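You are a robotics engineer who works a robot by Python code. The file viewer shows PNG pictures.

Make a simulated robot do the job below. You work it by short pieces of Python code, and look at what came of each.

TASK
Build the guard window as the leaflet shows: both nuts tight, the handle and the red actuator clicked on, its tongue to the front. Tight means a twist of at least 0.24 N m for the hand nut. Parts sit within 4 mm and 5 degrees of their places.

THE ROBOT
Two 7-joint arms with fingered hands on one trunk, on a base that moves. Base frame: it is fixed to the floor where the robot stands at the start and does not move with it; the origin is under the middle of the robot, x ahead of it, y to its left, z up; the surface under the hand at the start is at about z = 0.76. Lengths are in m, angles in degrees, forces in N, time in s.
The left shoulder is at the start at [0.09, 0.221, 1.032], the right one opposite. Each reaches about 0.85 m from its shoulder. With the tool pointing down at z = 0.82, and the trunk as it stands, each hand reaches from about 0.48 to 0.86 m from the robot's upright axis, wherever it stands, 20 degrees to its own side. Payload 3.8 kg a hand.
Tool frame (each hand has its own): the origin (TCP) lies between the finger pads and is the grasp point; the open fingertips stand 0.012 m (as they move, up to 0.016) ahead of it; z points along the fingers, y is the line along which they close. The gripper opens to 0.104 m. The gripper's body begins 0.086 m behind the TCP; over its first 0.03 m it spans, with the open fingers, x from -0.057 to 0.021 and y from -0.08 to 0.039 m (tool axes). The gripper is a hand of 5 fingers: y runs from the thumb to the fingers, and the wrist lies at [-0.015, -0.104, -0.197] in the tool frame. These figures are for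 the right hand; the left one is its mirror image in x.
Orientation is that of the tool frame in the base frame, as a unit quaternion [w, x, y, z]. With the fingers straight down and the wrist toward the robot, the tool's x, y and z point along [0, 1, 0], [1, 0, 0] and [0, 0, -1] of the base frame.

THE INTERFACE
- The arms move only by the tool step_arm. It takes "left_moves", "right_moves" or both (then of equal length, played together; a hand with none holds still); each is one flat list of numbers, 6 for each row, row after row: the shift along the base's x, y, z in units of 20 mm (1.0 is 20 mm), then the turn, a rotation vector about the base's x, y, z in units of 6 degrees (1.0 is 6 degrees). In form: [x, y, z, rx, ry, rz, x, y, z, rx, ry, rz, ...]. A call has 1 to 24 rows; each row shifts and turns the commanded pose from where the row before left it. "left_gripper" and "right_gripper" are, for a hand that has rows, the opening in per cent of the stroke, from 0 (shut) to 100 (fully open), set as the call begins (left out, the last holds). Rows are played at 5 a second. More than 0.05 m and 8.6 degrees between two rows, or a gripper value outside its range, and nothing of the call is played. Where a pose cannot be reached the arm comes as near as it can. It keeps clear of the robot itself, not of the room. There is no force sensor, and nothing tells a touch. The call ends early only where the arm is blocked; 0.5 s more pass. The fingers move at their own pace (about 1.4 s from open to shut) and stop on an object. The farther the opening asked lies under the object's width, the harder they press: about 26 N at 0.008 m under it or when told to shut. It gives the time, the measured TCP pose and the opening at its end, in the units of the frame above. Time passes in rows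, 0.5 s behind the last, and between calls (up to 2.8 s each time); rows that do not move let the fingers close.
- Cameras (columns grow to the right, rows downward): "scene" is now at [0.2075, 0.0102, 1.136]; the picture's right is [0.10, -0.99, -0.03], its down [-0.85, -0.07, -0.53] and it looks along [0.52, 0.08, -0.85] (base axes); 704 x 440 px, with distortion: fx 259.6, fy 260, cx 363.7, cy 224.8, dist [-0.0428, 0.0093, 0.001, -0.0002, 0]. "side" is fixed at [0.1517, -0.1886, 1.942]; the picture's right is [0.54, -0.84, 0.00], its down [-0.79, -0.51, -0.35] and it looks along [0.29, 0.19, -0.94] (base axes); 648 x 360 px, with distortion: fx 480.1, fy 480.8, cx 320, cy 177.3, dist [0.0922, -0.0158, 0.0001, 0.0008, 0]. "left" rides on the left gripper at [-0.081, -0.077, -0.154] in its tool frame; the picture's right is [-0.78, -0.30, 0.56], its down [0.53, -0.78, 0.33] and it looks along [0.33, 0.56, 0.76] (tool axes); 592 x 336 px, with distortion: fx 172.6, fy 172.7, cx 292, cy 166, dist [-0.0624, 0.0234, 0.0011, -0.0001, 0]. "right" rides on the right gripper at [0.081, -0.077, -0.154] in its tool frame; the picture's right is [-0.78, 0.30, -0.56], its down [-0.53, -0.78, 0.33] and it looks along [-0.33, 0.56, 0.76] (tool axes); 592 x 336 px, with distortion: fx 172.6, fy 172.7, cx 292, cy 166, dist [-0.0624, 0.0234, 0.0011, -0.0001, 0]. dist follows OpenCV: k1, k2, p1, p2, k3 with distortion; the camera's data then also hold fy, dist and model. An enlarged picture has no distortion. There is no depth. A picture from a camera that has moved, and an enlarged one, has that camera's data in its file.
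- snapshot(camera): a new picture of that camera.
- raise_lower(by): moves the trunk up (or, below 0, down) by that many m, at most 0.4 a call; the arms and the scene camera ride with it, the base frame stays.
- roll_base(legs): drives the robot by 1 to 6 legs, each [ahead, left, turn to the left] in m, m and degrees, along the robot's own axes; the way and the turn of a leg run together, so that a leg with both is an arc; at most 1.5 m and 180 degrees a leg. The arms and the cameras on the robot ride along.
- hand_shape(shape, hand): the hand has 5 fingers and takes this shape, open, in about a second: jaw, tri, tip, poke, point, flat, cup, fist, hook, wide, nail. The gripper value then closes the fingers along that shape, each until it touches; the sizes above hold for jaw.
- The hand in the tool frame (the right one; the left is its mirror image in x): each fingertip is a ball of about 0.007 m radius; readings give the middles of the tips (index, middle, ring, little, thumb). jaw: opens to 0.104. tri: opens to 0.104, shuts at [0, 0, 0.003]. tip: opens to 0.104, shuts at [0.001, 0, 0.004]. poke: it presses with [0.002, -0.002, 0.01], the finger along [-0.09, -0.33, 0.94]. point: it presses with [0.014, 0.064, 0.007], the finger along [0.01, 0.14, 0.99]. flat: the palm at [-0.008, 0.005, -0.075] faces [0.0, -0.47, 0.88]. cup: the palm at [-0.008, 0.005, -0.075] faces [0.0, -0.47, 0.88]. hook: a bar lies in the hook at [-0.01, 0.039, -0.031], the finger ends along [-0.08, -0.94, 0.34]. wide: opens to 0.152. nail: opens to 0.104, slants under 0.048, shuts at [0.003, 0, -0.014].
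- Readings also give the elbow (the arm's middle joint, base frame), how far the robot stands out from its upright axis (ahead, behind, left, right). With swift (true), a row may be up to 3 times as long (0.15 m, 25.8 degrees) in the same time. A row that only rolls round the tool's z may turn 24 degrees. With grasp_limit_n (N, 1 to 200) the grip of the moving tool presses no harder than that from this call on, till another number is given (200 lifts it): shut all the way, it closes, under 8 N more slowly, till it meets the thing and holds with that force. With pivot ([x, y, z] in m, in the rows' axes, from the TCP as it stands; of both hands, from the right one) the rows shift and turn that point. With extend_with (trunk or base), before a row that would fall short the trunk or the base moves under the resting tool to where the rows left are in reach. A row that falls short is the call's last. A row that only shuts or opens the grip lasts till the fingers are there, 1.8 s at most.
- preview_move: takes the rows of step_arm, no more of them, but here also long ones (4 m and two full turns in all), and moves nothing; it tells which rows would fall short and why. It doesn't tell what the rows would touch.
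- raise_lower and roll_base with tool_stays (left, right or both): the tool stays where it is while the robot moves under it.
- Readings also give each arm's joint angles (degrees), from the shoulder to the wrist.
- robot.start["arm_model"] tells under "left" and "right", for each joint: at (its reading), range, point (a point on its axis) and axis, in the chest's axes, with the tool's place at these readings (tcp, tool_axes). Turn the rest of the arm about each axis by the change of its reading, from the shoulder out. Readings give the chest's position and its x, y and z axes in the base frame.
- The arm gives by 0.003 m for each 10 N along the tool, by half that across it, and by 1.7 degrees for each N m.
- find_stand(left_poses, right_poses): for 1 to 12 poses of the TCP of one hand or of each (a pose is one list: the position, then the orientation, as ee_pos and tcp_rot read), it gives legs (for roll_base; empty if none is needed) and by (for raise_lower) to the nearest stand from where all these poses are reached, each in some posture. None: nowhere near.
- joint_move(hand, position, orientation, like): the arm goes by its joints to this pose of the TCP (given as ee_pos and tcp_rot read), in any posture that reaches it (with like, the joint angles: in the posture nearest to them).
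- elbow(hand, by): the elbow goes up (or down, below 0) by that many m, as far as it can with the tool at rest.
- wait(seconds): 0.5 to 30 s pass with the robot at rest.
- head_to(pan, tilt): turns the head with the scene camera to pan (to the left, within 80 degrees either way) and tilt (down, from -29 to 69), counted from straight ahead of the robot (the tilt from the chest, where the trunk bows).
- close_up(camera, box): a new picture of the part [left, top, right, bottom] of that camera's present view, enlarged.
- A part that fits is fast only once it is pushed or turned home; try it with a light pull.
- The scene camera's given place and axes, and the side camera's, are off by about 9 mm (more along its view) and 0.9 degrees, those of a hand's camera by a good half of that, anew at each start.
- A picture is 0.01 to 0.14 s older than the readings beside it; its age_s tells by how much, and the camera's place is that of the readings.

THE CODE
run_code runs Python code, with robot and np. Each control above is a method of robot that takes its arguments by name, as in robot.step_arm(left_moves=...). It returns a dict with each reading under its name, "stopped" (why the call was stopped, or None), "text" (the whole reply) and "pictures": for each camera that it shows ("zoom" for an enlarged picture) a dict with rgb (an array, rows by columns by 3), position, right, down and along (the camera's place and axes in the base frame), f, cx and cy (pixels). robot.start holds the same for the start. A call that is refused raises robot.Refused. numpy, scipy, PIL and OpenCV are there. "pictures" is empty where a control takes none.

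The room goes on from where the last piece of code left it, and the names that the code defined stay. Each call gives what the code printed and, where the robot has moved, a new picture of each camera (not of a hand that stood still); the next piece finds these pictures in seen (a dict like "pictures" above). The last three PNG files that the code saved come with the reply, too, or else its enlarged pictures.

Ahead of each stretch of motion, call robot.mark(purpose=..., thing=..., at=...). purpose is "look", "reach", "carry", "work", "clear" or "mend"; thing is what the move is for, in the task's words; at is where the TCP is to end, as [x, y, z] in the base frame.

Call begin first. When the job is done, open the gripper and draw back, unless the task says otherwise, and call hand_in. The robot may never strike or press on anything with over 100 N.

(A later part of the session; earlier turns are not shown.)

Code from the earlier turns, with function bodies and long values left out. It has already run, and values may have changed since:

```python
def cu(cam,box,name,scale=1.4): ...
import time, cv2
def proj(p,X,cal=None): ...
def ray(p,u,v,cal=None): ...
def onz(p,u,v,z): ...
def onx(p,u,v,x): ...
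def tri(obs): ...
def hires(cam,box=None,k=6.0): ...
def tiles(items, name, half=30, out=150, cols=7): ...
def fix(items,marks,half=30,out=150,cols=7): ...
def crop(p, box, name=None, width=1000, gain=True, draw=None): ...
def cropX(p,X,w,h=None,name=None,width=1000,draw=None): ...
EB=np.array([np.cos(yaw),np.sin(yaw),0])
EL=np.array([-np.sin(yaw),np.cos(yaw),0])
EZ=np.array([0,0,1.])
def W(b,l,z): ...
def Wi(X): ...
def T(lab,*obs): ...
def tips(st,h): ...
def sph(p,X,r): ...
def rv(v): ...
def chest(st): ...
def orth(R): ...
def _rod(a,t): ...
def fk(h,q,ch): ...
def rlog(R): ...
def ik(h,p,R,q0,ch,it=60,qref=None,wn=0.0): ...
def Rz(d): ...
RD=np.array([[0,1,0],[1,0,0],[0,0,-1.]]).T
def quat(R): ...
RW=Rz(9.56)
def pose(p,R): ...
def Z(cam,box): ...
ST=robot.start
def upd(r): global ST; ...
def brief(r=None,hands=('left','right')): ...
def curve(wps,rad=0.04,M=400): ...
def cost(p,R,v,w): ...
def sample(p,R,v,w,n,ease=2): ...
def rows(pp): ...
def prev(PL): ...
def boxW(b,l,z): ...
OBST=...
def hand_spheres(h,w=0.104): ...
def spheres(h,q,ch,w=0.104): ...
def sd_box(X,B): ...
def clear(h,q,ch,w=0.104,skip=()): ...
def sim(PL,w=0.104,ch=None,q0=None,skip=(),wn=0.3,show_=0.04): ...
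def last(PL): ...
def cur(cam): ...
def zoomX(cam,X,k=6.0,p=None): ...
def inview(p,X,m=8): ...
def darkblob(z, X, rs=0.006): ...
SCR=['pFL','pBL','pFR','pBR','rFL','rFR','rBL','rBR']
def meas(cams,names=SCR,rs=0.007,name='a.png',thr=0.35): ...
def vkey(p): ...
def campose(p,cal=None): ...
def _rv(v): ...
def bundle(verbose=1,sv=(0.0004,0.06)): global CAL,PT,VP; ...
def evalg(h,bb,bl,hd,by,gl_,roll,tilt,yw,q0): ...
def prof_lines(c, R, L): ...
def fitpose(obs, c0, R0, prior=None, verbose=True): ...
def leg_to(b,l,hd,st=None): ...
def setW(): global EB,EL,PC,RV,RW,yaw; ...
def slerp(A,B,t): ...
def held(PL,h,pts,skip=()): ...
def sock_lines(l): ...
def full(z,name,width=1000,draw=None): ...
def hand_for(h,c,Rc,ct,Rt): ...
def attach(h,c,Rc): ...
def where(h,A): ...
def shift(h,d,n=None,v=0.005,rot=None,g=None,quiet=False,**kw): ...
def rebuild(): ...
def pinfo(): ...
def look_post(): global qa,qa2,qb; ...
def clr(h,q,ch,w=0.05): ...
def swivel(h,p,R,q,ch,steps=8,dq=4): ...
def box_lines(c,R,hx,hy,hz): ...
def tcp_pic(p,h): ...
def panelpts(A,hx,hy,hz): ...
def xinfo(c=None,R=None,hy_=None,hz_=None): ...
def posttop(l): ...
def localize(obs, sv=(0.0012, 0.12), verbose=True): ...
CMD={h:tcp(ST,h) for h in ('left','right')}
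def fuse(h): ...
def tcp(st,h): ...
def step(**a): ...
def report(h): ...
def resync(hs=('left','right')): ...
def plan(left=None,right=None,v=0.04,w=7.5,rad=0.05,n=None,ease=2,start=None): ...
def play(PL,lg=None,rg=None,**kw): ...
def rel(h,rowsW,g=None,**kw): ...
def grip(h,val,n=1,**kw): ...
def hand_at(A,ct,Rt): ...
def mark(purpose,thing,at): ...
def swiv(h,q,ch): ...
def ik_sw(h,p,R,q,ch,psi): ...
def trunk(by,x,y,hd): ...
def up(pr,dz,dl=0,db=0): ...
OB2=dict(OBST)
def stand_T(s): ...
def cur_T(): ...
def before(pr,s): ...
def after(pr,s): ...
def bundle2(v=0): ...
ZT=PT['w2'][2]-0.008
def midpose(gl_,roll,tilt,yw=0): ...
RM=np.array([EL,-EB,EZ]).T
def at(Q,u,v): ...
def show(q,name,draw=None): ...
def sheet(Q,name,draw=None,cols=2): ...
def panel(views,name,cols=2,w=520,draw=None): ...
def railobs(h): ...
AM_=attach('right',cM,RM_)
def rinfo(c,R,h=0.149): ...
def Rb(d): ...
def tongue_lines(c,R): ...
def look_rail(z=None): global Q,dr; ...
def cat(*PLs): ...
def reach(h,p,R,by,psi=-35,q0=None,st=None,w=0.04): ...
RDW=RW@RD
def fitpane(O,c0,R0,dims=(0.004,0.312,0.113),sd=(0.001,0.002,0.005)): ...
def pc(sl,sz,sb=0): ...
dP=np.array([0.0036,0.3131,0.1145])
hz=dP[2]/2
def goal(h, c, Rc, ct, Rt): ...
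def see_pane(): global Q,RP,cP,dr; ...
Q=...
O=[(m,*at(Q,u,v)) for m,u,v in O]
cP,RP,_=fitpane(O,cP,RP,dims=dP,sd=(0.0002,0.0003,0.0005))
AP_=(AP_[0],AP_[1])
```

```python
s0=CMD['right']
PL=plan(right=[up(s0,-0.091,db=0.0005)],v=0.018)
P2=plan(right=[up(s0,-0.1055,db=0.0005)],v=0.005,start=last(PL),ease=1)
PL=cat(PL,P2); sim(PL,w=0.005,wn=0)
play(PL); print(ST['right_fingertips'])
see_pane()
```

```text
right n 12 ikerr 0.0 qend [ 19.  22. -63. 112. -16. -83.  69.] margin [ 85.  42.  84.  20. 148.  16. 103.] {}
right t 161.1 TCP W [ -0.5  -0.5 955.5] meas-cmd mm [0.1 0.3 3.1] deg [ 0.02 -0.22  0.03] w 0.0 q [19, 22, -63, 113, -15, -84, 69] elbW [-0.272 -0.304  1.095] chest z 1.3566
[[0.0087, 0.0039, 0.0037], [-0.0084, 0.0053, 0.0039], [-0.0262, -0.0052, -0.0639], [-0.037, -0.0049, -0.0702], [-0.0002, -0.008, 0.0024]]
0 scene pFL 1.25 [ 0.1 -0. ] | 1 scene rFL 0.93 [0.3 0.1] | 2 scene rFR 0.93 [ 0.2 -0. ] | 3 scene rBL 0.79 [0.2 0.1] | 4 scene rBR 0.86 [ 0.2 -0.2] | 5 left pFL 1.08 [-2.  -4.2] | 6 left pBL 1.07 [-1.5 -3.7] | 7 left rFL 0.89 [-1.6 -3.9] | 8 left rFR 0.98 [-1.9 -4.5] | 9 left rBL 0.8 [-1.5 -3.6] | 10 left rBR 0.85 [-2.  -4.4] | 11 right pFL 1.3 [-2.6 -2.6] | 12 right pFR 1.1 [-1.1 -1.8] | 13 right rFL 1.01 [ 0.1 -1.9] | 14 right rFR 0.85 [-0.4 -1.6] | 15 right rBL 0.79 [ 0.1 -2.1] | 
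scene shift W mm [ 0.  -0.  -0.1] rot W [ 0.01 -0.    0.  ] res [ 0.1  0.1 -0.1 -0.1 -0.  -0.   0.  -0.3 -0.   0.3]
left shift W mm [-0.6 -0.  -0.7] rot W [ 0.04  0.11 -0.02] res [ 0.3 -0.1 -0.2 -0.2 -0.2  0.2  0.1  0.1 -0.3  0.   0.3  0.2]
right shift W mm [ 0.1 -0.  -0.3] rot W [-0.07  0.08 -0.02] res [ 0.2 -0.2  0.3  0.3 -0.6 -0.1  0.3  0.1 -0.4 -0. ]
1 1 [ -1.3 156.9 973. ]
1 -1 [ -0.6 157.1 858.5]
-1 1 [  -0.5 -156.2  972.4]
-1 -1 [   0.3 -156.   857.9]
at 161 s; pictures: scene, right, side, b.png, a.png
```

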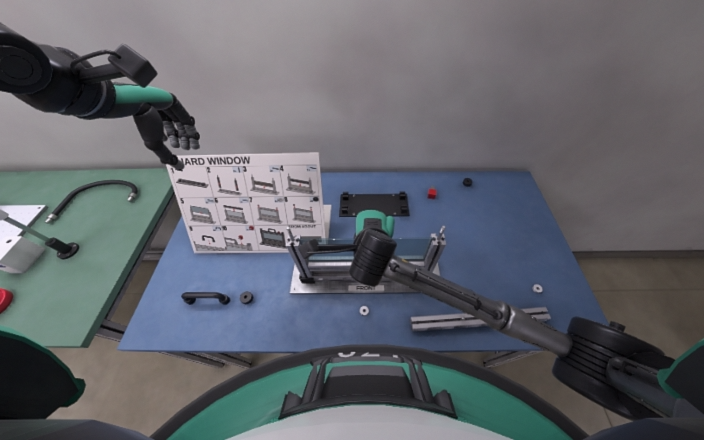

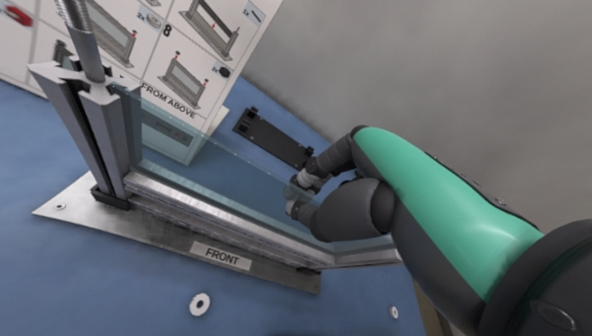

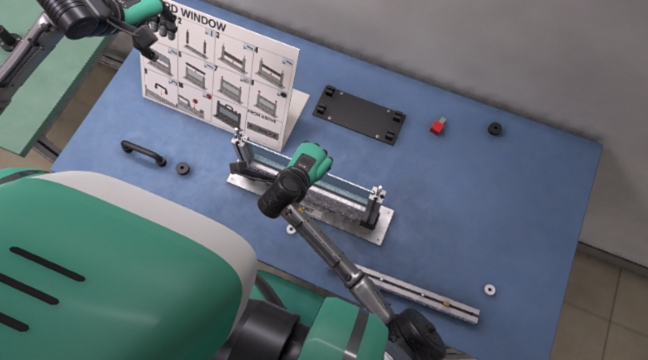

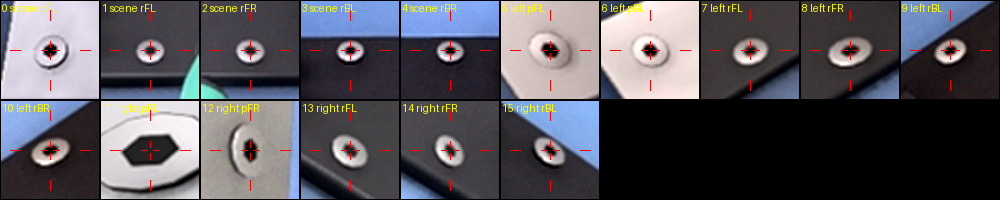

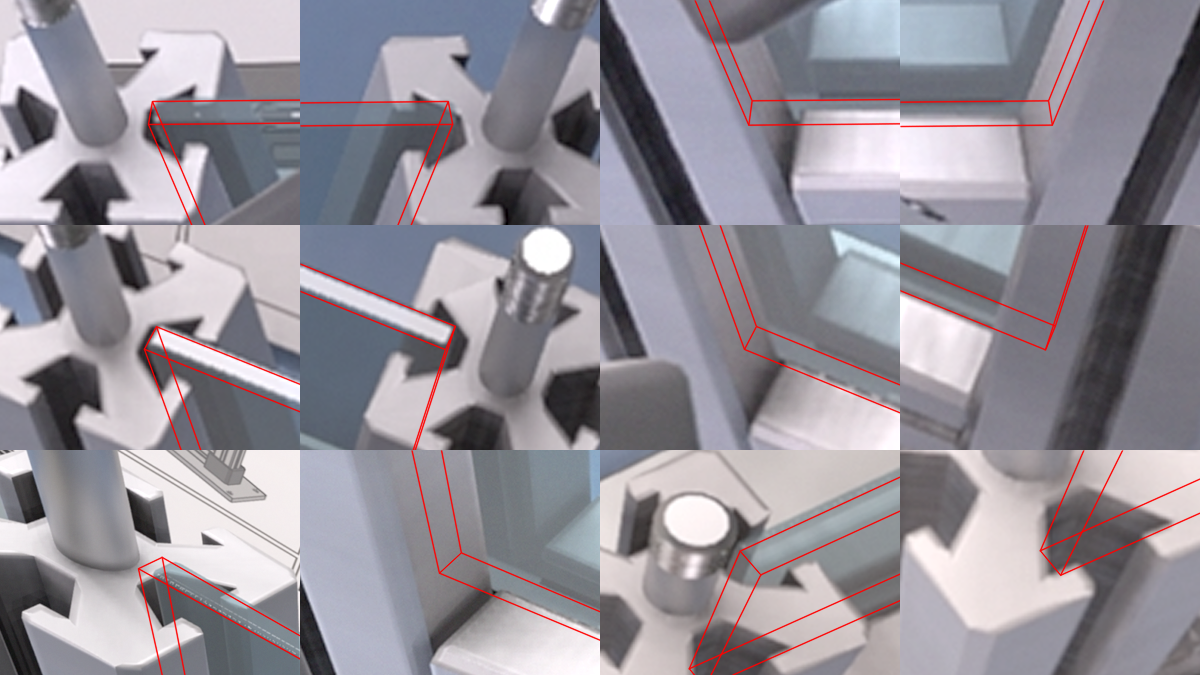

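```python
rel('right',[[0,0,-1.8]])
mark('clear','clear pane',W(-0.03,-0.05,1.05))
grip('right',55)
OBST['pane']=boxW((-0.003,0.003),(-0.157,0.157),(0.857,0.972)); OB2['pane']=OBST['pane']
cT=W(-0.127,-0.294,ZT+0.015); RT=Rz(3.1)@RM
print(RM.round(3))
dr=prof_lines(cT,RT,0.36)
Q=panel([('scene',cT+0.17*RT[:,0],0.08),('scene',cT-0.17*RT[:,0],0.08),('side',cT+0.17*RT[:,0],0.08),('side',cT-0.17*RT[:,0],0.08)],'a.png',draw=dr)
Q2=panel([('scene',W(0,0.155,0.97),0.05),('side',W(0,-0.155,0.97),0.05),('right',W(0,0.155,0.97),0.05),('left',W(0,0.155,0.97),0.05)],'b.png',draw=box_lines(W(0,0,0.8566+hz),RW,*(dP/2)))
```

```text
right t 161.6 TCP W [  0.7  -0.8 954.8] meas-cmd mm [ 1.3 -0.1  4.3] deg [-0.05 -0.35  0.04] w 0.0 q [20, 22, -63, 113, -15, -84, 69] elbW [-0.272 -0.309  1.096] chest z 1.3567
right t 163.4 TCP W [  0.4  -0.3 953.4] meas-cmd mm [1.  0.5 2.9] deg [ 0.   -0.19  0.04] w 0.0569 q [19, 22, -63, 113, -15, -84, 69] elbW [-0.272 -0.309  1.096] chest z 1.3566
[[0.0089, 0.0358, 0.0037], [-0.0087, 0.0366, 0.0043], [-0.0246, -0.0075, -0.0556], [-0.0361, -0.0076, -0.0619], [-0.0003, -0.0374, 0.0029]]
[[-0.166 -0.986  0.   ]
 [ 0.986 -0.166  0.   ]
 [ 0.    -0.     1.   ]]
at 163 s; pictures: scene, right, side, a.png, b.png
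```

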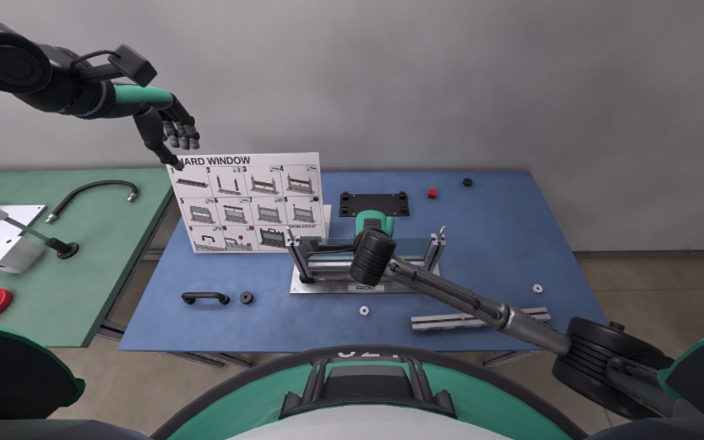

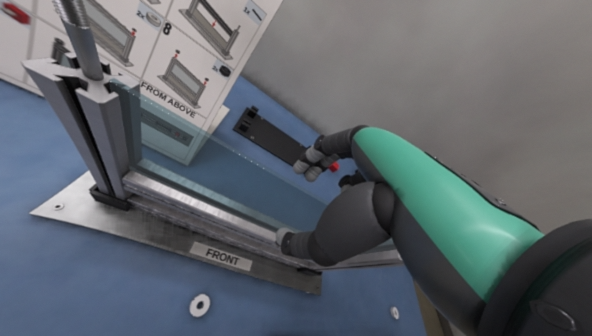

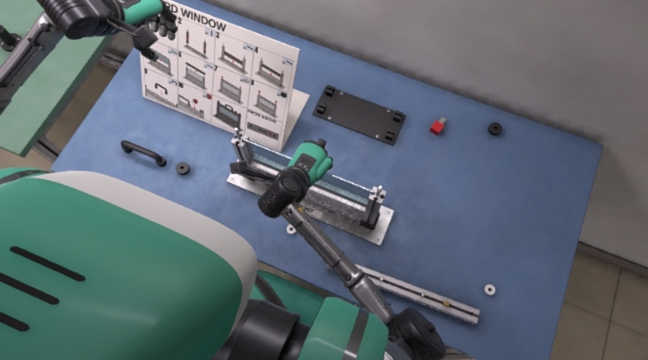

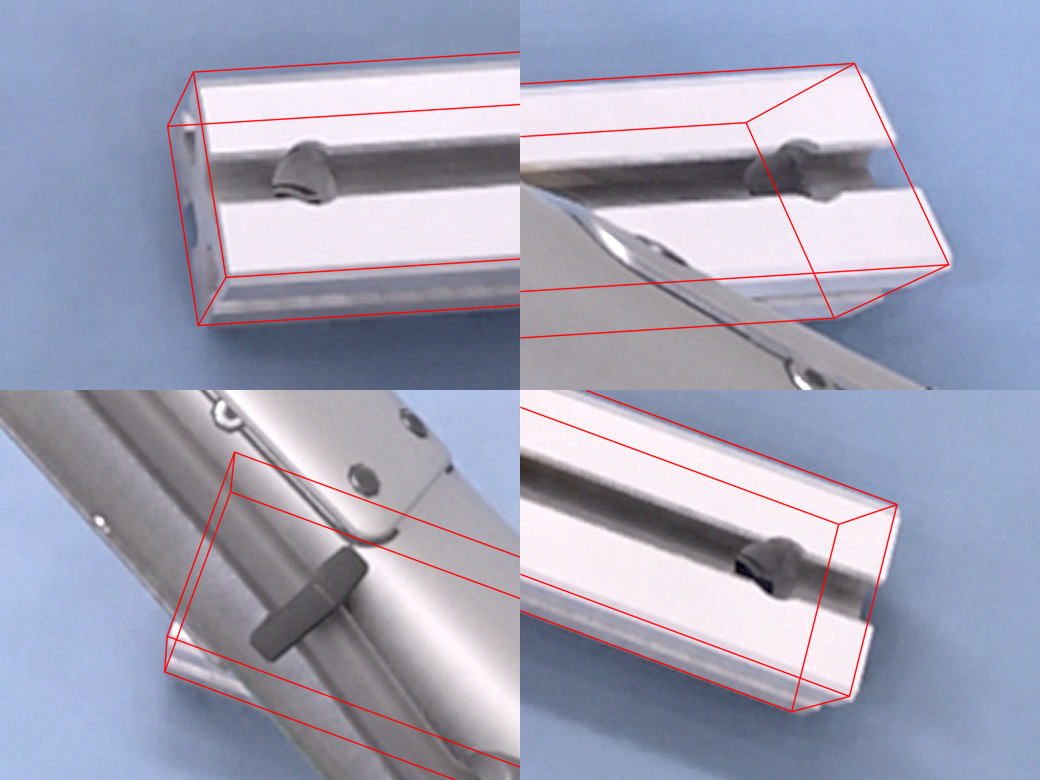

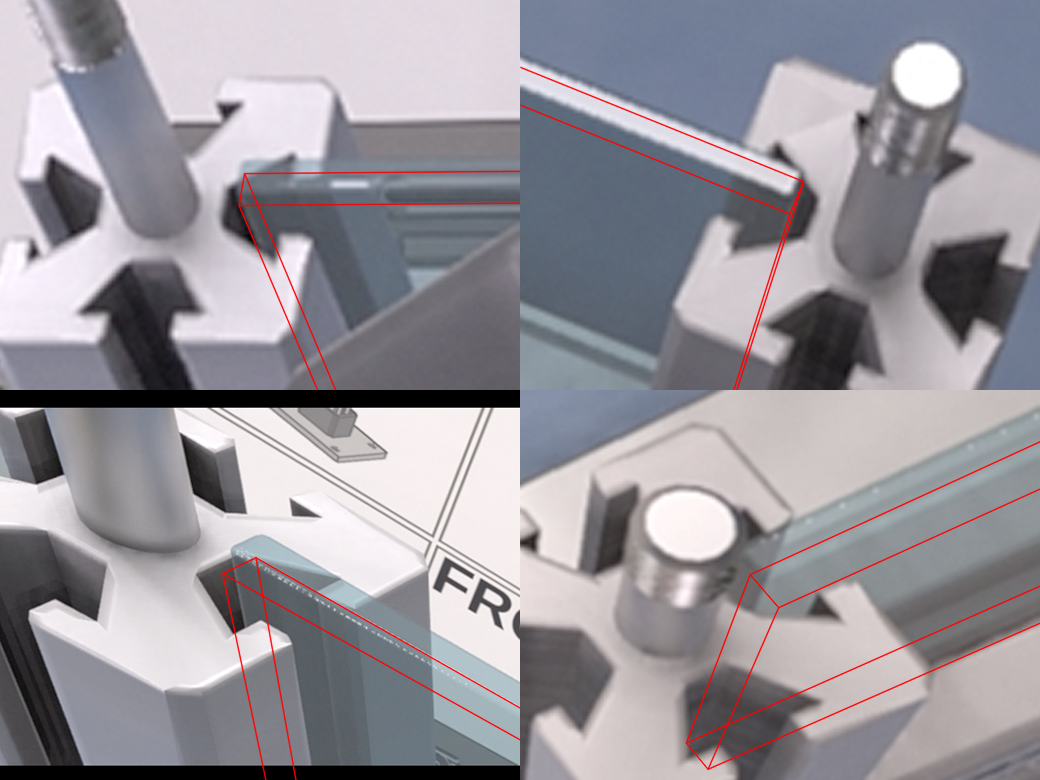

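```python
print(AM_[0],np.degrees(rlog(AM_[1]@(RDW.T@RM).T)))
cT=W(-0.1275,-0.295,ZT+0.015); RT=Rz(3.1)@RM
RG=Rz(3.1)@RDW
pG=cT+np.array([0,0,0.0035])+RG@[0,0.002,0]
s0=CMD['right']
PL=plan(right=[up(s0,0.06),(W(-0.10,-0.09,1.02),slerp(s0[1],RG,0.5)),(W(-0.125,-0.27,0.93),RG),(pG+[0,0,0.05],RG)],v=0.04,rad=0.04)
sim(PL,w=0.057,wn=0,show_=0.05)
PLb=cat(PL,plan(right=[(pG,RG)],start=last(PL),v=0.02))
r=robot.preview_move(right_moves=[float(x) for x in rows(PLb['right']).ravel()]); print(r['text'][:600])
```

```text
[-0.0001 -0.0017  0.0052] [-3.2354 -3.5901 -1.0283]
right n 15 ikerr 0.0416 qend [-18.  73. -43. 117. -15. -36.  87.] margin [ 48.  45.  84.   2. 149.  20.  83.] {'toprail': (np.float64(0.021), 'hand', 15), 'postR': (np.float64(0.024), 'hand', 8), 'studR': (np.float64(0.032), 'hand', 7), 'pane': (np.float64(0.02), 'hand', 0)}
right hand would fall short: row 6, 7, 8 (row 6: joint 4 at its end (1 is at the shoulder); short by 0.004 m and 0.0 degrees; another posture of the arm reaches the last pose; with extend_with the robot looks for a place from which the rows are in reach)
right fingertips at the last pose, as now bent (base frame): [[0.433, -0.24, 0.776], [0.437, -0.257, 0.776], [0.398, -0.282, 0.836], [0.4, -0.293, 0.842], [0.363, -0.264, 0.777]]
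at 163 s; pictures: scene, side
```

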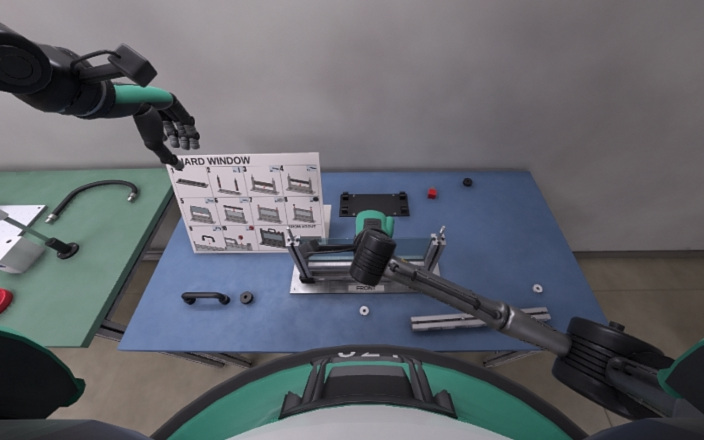

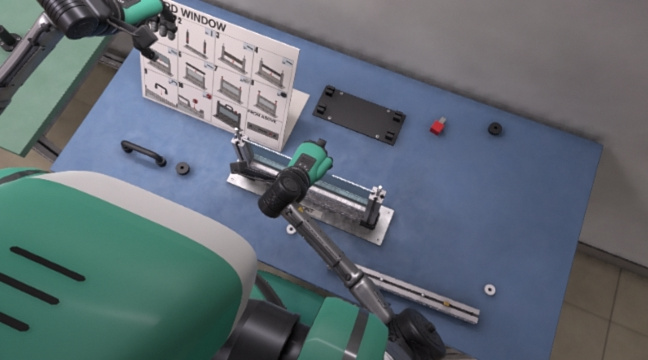

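```python
PL=plan(right=[up(s0,0.058),(W(-0.08,-0.01,1.012),slerp(s0[1],RG,0.3)),(W(-0.115,-0.13,0.885),RG),(pG+[0,0,0.05],RG)],v=0.04,rad=0.04)
sim(PL,w=0.057,wn=0,show_=0.05)
print(np.array([Wi(p) for p in PL['right'][0]]).round(3))
PLb=cat(PL,plan(right=[(pG,RG)],start=last(PL),v=0.02))
r=robot.preview_move(right_moves=[float(x) for x in rows(PLb['right']).ravel()]); print(r['text'][:600])
```

```text
right n 14 ikerr 0.0 qend [ -6.  76. -57. 117. -17. -37.  93.] margin [ 60.  45.  83.  11. 147.  18.  79.] {'toprail': (np.float64(0.021), 'hand', 14), 'postR': (np.float64(0.042), 'hand', 7), 'pane': (np.float64(0.02), 'hand', 0)}
[[-0.001 -0.001  0.951]
 [-0.001 -0.001  0.964]
 [-0.002 -0.001  0.99 ]
 [-0.031 -0.004  1.01 ]
 [-0.07  -0.011  1.009]
 [-0.087 -0.035  0.986]
 [-0.095 -0.061  0.958]
 [-0.103 -0.088  0.929]
 [-0.11  -0.115  0.902]
 [-0.116 -0.147  0.88 ]
 [-0.118 -0.184  0.867]
 [-0.121 -0.221  0.854]
 [-0.123 -0.258  0.841]
 [-0.125 -0.283  0.832]
 [-0.126 -0.295  0.828]]
every row is in reach
right fingertips at the last pose, as now bent (base frame): [[0.433, -0.24, 0.776], [0.437, -0.257, 0.776], [0.398, -0.282, 0.836], [0.399, -0.293, 0.842], [0.363, -0.264, 0.777]]
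at 163 s; pictures: scene, side
```

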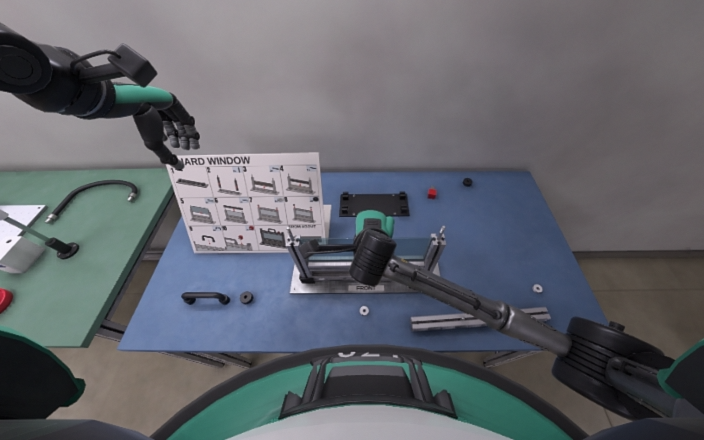

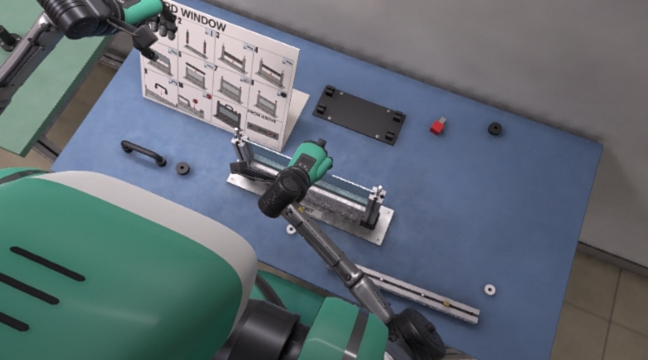

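```python
CMD['right']=(CMD['right'][0]+RW@np.array([0.0005,0.0003,0.0024]),rv(np.radians(-0.2)*EL)@CMD['right'][1]); s0=CMD['right']
PL=plan(right=[up(s0,0.058),(W(-0.08,-0.01,1.014),slerp(s0[1],RG,0.3)),(W(-0.115,-0.13,0.885),RG),(pG+[0,0,0.055],RG),(pG,RG)],v=0.036,rad=0.035,ease=3)
print(np.array([Wi(p) for p in PL['right'][0]]).round(3)[-8:])
mark('reach','top rail',pG)
play(PL)
print(np.array([Wi(t) for t in tips(ST,'right')]).round(4))
dr=prof_lines(cT,RT,0.36)
Q=panel([('scene',cT,0.12),('side',cT,0.14),('right',cT,0.1),('right',cT+0.165*RT[:,0],0.08)],'a.png',draw=dr)
```

```text
[[-0.117 -0.159  0.876]
 [-0.119 -0.192  0.866]
 [-0.121 -0.225  0.855]
 [-0.123 -0.258  0.845]
 [-0.125 -0.289  0.829]
 [-0.126 -0.295  0.804]
 [-0.126 -0.295  0.787]
 [-0.126 -0.295  0.778]]
right t 167.5 TCP W [-126.1 -294.3  777.5] meas-cmd mm [-0.6  0.6 -0.7] deg [ 0.01 -0.01 -0.08] w 0.057 q [-5, 67, -58, 106, -22, -34, 94] elbW [-0.375 -0.479  1.218] chest z 1.3564
[[-0.0908 -0.2835  0.7738]
 [-0.0891 -0.301   0.7732]
 [-0.1323 -0.3192  0.8331]
 [-0.1334 -0.3315  0.8397]
 [-0.1634 -0.2965  0.7746]]
at 168 s; pictures: scene, right, side, a.png
```

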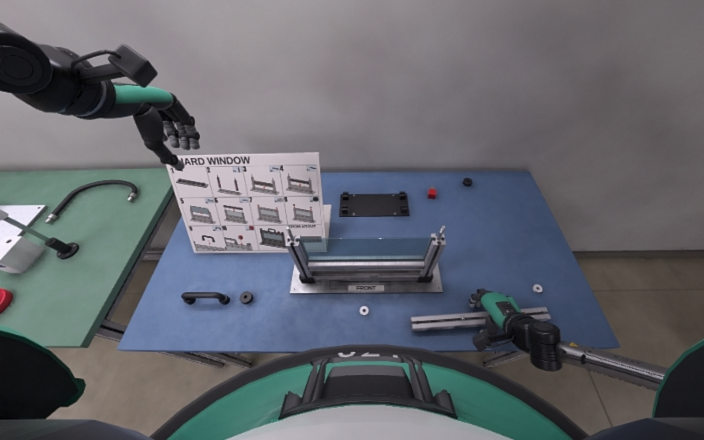

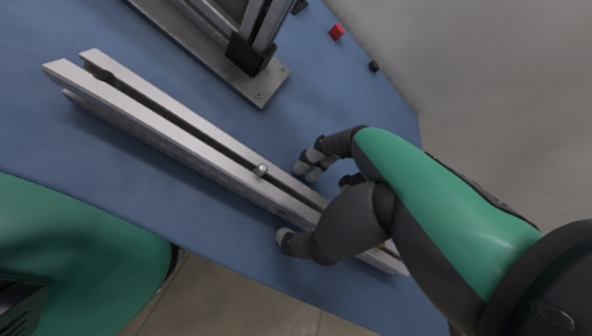

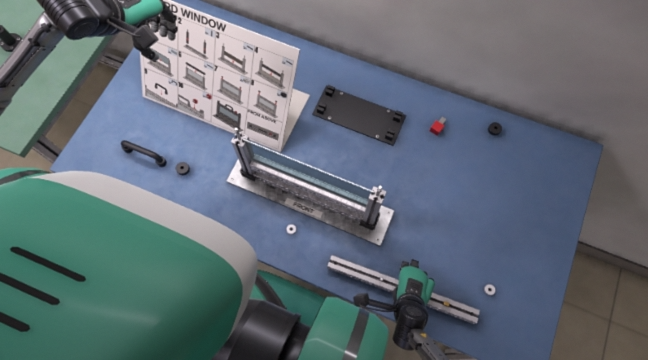

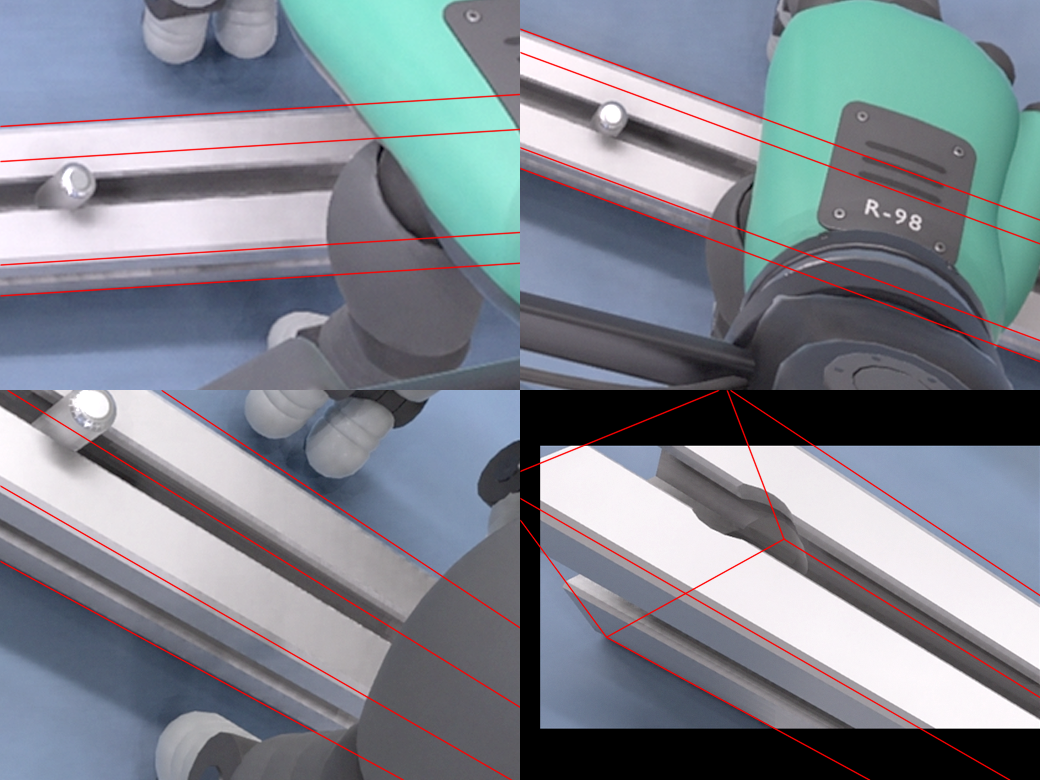

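```python
grip('right',0)
AT_=attach('right',cT,RT)
mark('carry','top rail',W(0,0,0.988))
play(plan(right=[up(CMD['right'],0.04)],v=0.014))
print(ST['right_fingertips'])
cT,RT=where('right',AT_)
dr=prof_lines(cT,RT,0.36)
eL=cT+0.17*RT[:,0]; eR=cT-0.17*RT[:,0]
Q=panel([('scene',eL,0.07),('scene',eR,0.07),('side',eL,0.07),('side',eR,0.07),('right',eL,0.06),('right',cT,0.08)],'a.png',draw=dr,cols=2,w=500)
```

```text
right t 169.7 TCP W [-126.3 -294.3  777.6] meas-cmd mm [-0.8  0.6 -0.6] deg [-0.   -0.03 -0.08] w 0.021 q [-5, 67, -58, 106, -22, -34, 94] elbW [-0.377 -0.482  1.216] chest z 1.3564
[[0.0081, 0.0162, 0.0038], [-0.0076, 0.0163, 0.0041], [-0.025, -0.0069, -0.0605], [-0.0361, -0.008, -0.0664], [-0.0004, -0.0223, 0.0027]]
right t 171.1 TCP W [-126.2 -294.7  817.9] meas-cmd mm [-0.7  0.2 -0.3] deg [ 0.04 -0.02 -0.07] w 0.02 q [-6, 74, -57, 115, -18, -37, 93] elbW [-0.372 -0.494  1.251] chest z 1.3564
[[0.0092, 0.0165, 0.0034], [-0.0076, 0.0163, 0.0041], [-0.0251, -0.0051, -0.0647], [-0.0364, -0.006, -0.0711], [-0.0004, -0.0237, 0.0037]]
at 171 s; pictures: scene, right, side, a.png
```

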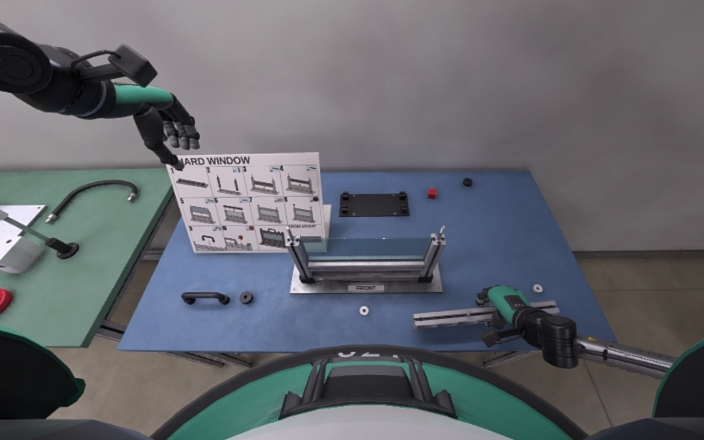

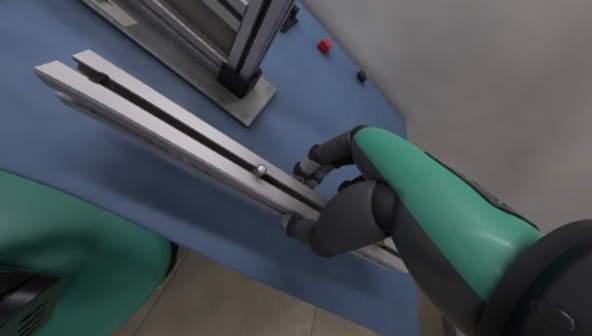

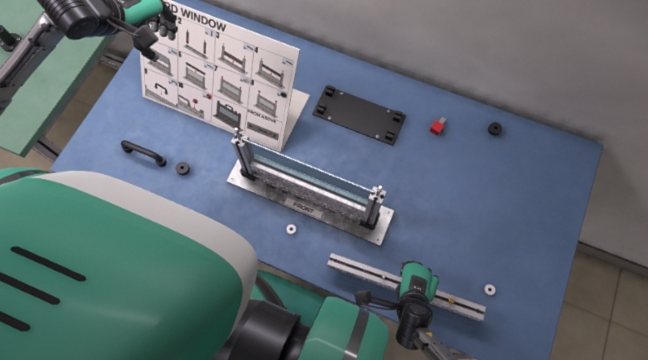

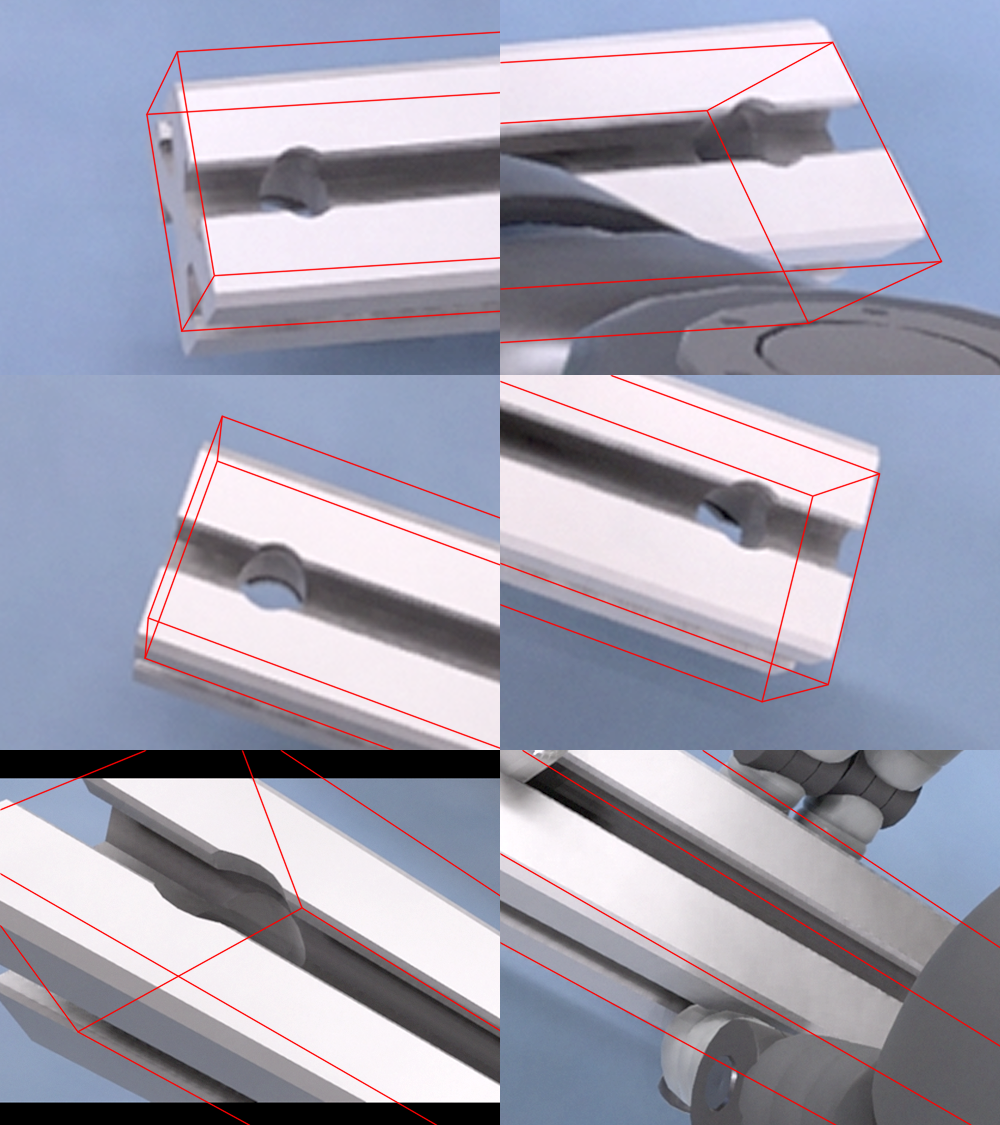

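```python
cT=cT-0.0005*EB; RT=Rz(1.4)@RT; AT_=attach('right',cT,RT)
OBST.pop('toprail',None); OB2.pop('toprail',None)
wp=[hand_at(AT_,W(-0.11,-0.11,0.885),slerp(RT,RM,0.7)),hand_at(AT_,W(-0.085,0,0.99),RM),hand_at(AT_,W(-0.06,0,1.05),RM),hand_at(AT_,W(-0.02,0,1.047),RM),hand_at(AT_,W(0,0,1.041),RM)]
PL=plan(right=wp,v=0.03,rad=0.035,ease=3)
sim(PL,w=0.02,wn=0,show_=0.05)
pts=[AT_[0]+AT_[1]@np.array([0.18*a,0.015*b,0.015*c]) for a in np.linspace(-1,1,73) for b in (-1,0,1) for c in (-1,1)]
held(PL,'right',pts)
print(np.array([Wi(p) for p in PL['right'][0]]).round(3))
r=prev(PL)
```

```text
right n 19 ikerr 0.0 qend [  26.   16.  -53.  119.    0. -101.   56.] margin [ 60.  39.  84.  15. 146.  10.  79.] {'table': (np.float64(0.044), 'hand', 0)}
held {'table': (0.04, 0), 'studL': (0.008, 19), 'studR': (0.008, 19)}
[[-0.126 -0.295  0.818]
 [-0.125 -0.288  0.821]
 [-0.124 -0.274  0.826]
 [-0.122 -0.254  0.834]
 [-0.119 -0.227  0.844]
 [-0.117 -0.199  0.854]
 [-0.114 -0.172  0.864]
 [-0.112 -0.144  0.875]
 [-0.109 -0.118  0.886]
 [-0.105 -0.094  0.903]
 [-0.1   -0.073  0.923]
 [-0.095 -0.052  0.943]
 [-0.09  -0.031  0.963]
 [-0.085 -0.011  0.983]
 [-0.077 -0.     1.009]
 [-0.065  0.001  1.035]
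 [-0.041  0.001  1.051]
 [-0.02   0.001  1.049]
 [-0.005  0.001  1.046]
 [ 0.002  0.001  1.044]]
19 rows; every row is in reach
right fingertips at the last pose, as now bent (base frame): [[0.49, 0.067, 1.039], [0.494, 0.05, 1.039], [0.474, 0.03, 1.108], [0.475, 0.018, 1.114], [0.453, 0.053, 1.04]]
at 171 s; pictures: scene, side
```

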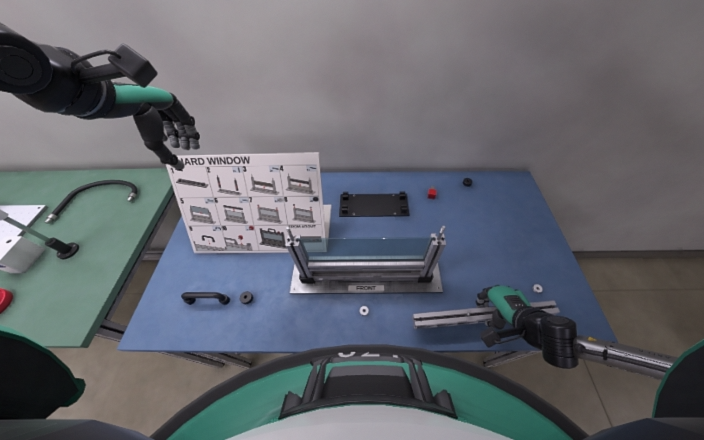

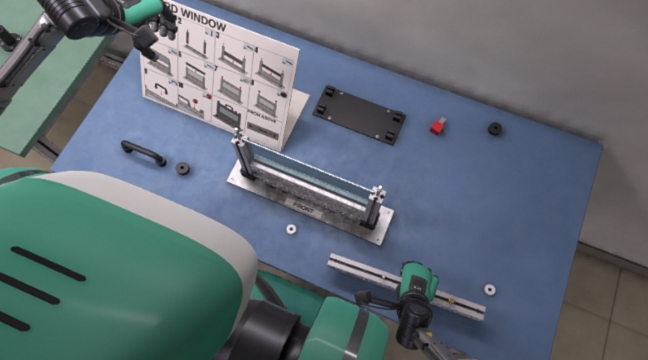

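```python
obs=meas(['scene','left'],name='b.png',thr=0.7)
for c in ('scene','left'):
    o=[x for x in obs if x[1]['cam']==c]
    if len(o)>=3: localize(o)
sL=W(0,0.165,1.017); sR=W(0,-0.165,1.017)
Q=panel([('scene',sL,0.03),('side',sL,0.03),('left',sL,0.03),('scene',sR,0.03),('side',sR,0.03),('left',sR,0.03)],'a.png',cols=3,w=360)
def blobc(q,thr=0.93):
    g=q['rgb'].astype(float).mean(2); m=(g>thr*g.max()).astype(np.uint8); n,lab,st,cen=cv2.connectedComponentsWithStats(m)
    h,w=g.shape; i=min(range(1,n),key=lambda i:np.hypot(*(cen[i]-[w/2,h/2]))+(1000 if st[i,4]<100 else 0)); return cen[i],st[i]
for q in Q:
    try: print(q['cam'],blobc(q))
    except Exception as e: print(e)
```

```text
0 scene pFL 1.21 [0.1 0. ] | 1 scene pFR 1.22 [ 0.3 -0. ] | 2 scene rFL 0.92 [0.2 0.2] | 3 scene rFR 0.88 [0.2 0.1] | 4 scene rBL 0.88 [0.2 0.2] | 5 scene rBR 0.84 [ 0.2 -0.1] | 6 left pFL 1.09 [-2.  -4.2] | 7 left pBL 1.1 [-1.6 -3.7] | 8 left rFL 0.85 [-1.7 -3.9] | 9 left rFR 0.97 [-2.1 -4.4] | 10 left rBL 0.76 [-1.6 -3.6] | 11 left rBR 0.82 [-2.  -4.3] | 
scene shift W mm [-0.1 -0.  -0.1] rot W [ 0.01 -0.01  0.  ] res [ 0.2  0.1 -0.1  0.1  0.  -0.2 -0.1 -0.  -0.1 -0.3 -0.   0.3]
left shift W mm [-0.6 -0.  -0.7] rot W [ 0.04  0.11 -0.02] res [ 0.3 -0.  -0.2 -0.3 -0.2  0.2  0.3  0.1 -0.3 -0.   0.2  0.2]
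scene (array([182.9979, 142.2814]), array([ 149,  114,   68,   56, 2889], dtype=int32))
side (array([175.5867, 139.1469]), array([ 142,  109,   69,   61, 3363], dtype=int32))
left (array([177.7581, 135.2508]), array([ 134,  101,   89,   69, 4792], dtype=int32))
scene (array([125.62  , 228.9726]), array([ 103,  187,   43,   83, 1021], dtype=int32))
side (array([171.5645, 140.398 ]), array([ 137,  108,   69,   66, 3513], dtype=int32))
min() iterable argument is empty
at 171 s; pictures: b.png, a.png
```

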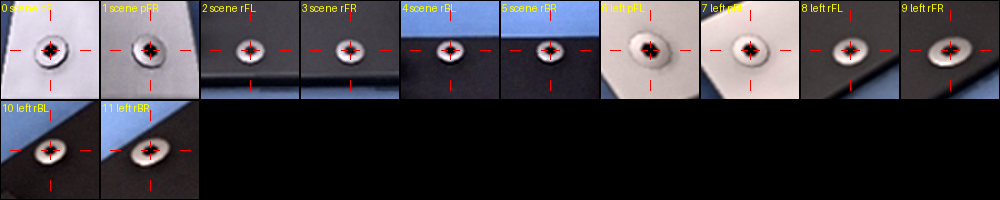

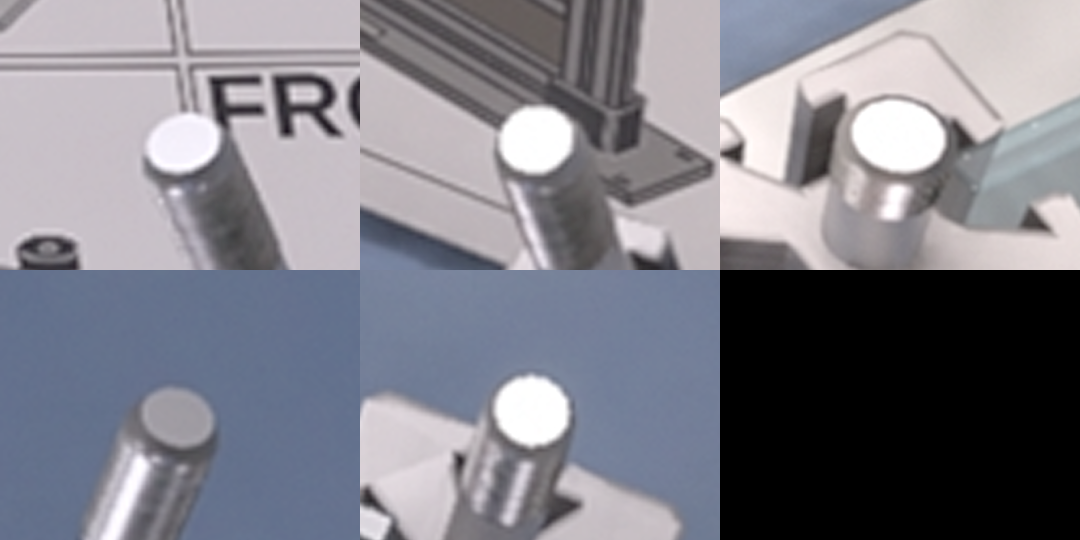

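```python
sL=T('sL',(Q[0],183,142.3),(Q[1],175.6,139.1),(Q[2],177.8,135.3))
sR=T('sR',(Q[3],176,147),(Q[4],171.6,140.4))
print(np.linalg.norm(sL-sR))
wp[-1]=hand_at(AT_,W(0,0,1.044),RM); wp[-2]=hand_at(AT_,W(-0.02,0,1.05),RM); wp[-3]=hand_at(AT_,W(-0.062,0,1.052),RM)
PL=plan(right=wp,v=0.03,rad=0.035,ease=3)
play(PL); print(ST['right_fingertips'])
def see_top(dr_=False):
    global cT,RT,Q,dr
    obs=meas(['scene','left','right'],names=[n for n in SCR if n not in('pBR',)],name='b.png',thr=0.7)
    for c in ('scene','left','right'):
        o=[x for x in obs if x[1]['cam']==c]
        if len(o)>=3: localize(o)
    cT,RT=where('right',AT_); rinfo(cT,RT,0.165)
    dr=prof_lines(cT,RT,0.36)
    eL=cT+0.167*RT[:,0]+0.004*EZ; eR=cT-0.167*RT[:,0]+0.004*EZ
    Q=panel([('scene',eL,0.07),('scene',eR,0.07),('side',eL,0.07),('side',eR,0.07),('left',eL,0.07),('right',eL,0.08)],'a.png',draw=dr if dr_ else None,cols=2,w=500)
see_top()
```

```text
sL [0.446  0.2173 1.0162] W [  -0.0478  165.1469 1016.1814] [0.22, 0.34, 0.24]
sR [ 0.5003 -0.108   1.0163] W [  -0.6129 -164.6094 1016.3495] [0.16, 0.16]
0.32975684055276533
right t 175.4 TCP W [   2.1    1.8 1046.5] meas-cmd mm [ 0.3  1.2 -0.5] deg [ 0.21  0.17 -0.26] w 0.02 q [26, 16, -53, 120, 0, -102, 56] elbW [-0.236 -0.279  1.107] chest z 1.3562
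[[0.0092, 0.0165, 0.0034], [-0.0087, 0.0156, 0.004], [-0.025, -0.0039, -0.065], [-0.0364, -0.006, -0.0711], [0.0016, -0.0224, 0.003]]
0 scene pFL 1.19 [0.2 0.1] | 1 scene pFR 1.11 [ 0.5 -0. ] | 2 left pFL 1.1 [-2.  -4.2] | 3 left pBL 1.1 [-1.5 -3.7] | 4 left rFL 0.92 [-1.6 -3.9] | 5 left rFR 0.95 [-1.9 -4.5] | 6 left rBL 0.84 [-1.5 -3.7] | 7 left rBR 0.86 [-1.9 -4.4] | 8 right pFL 1.29 [-0.4 -4.4] | 9 right pFR 1.08 [-2.8 -5.5] | 10 right rFL 1.02 [-1.7 -3.6] | 11 right rFR 0.83 [-2.1 -3.6] | 12 right rBL 0.82 [-1.9 -3.5] | 
left shift W mm [-0.6 -0.  -0.7] rot W [ 0.04  0.11 -0.02] res [ 0.3 -0.1 -0.2 -0.2 -0.2  0.2  0.1  0.1 -0.3  0.   0.3  0.2]
right shift W mm [-0.4 -0.5  0.9] rot W [-0.08  0.11 -0.09] res [-0.2 -0.4  0.5 -0.1 -0.4  0.3  0.2  0.2  0.   0.3]
end L [   0.1  164.7 1043.7] end R [  -2.1 -165.3 1042.9] rot W [ 0.14  0.27 -0.37]
at 175 s; pictures: scene, right, side, b.png, a.png
```

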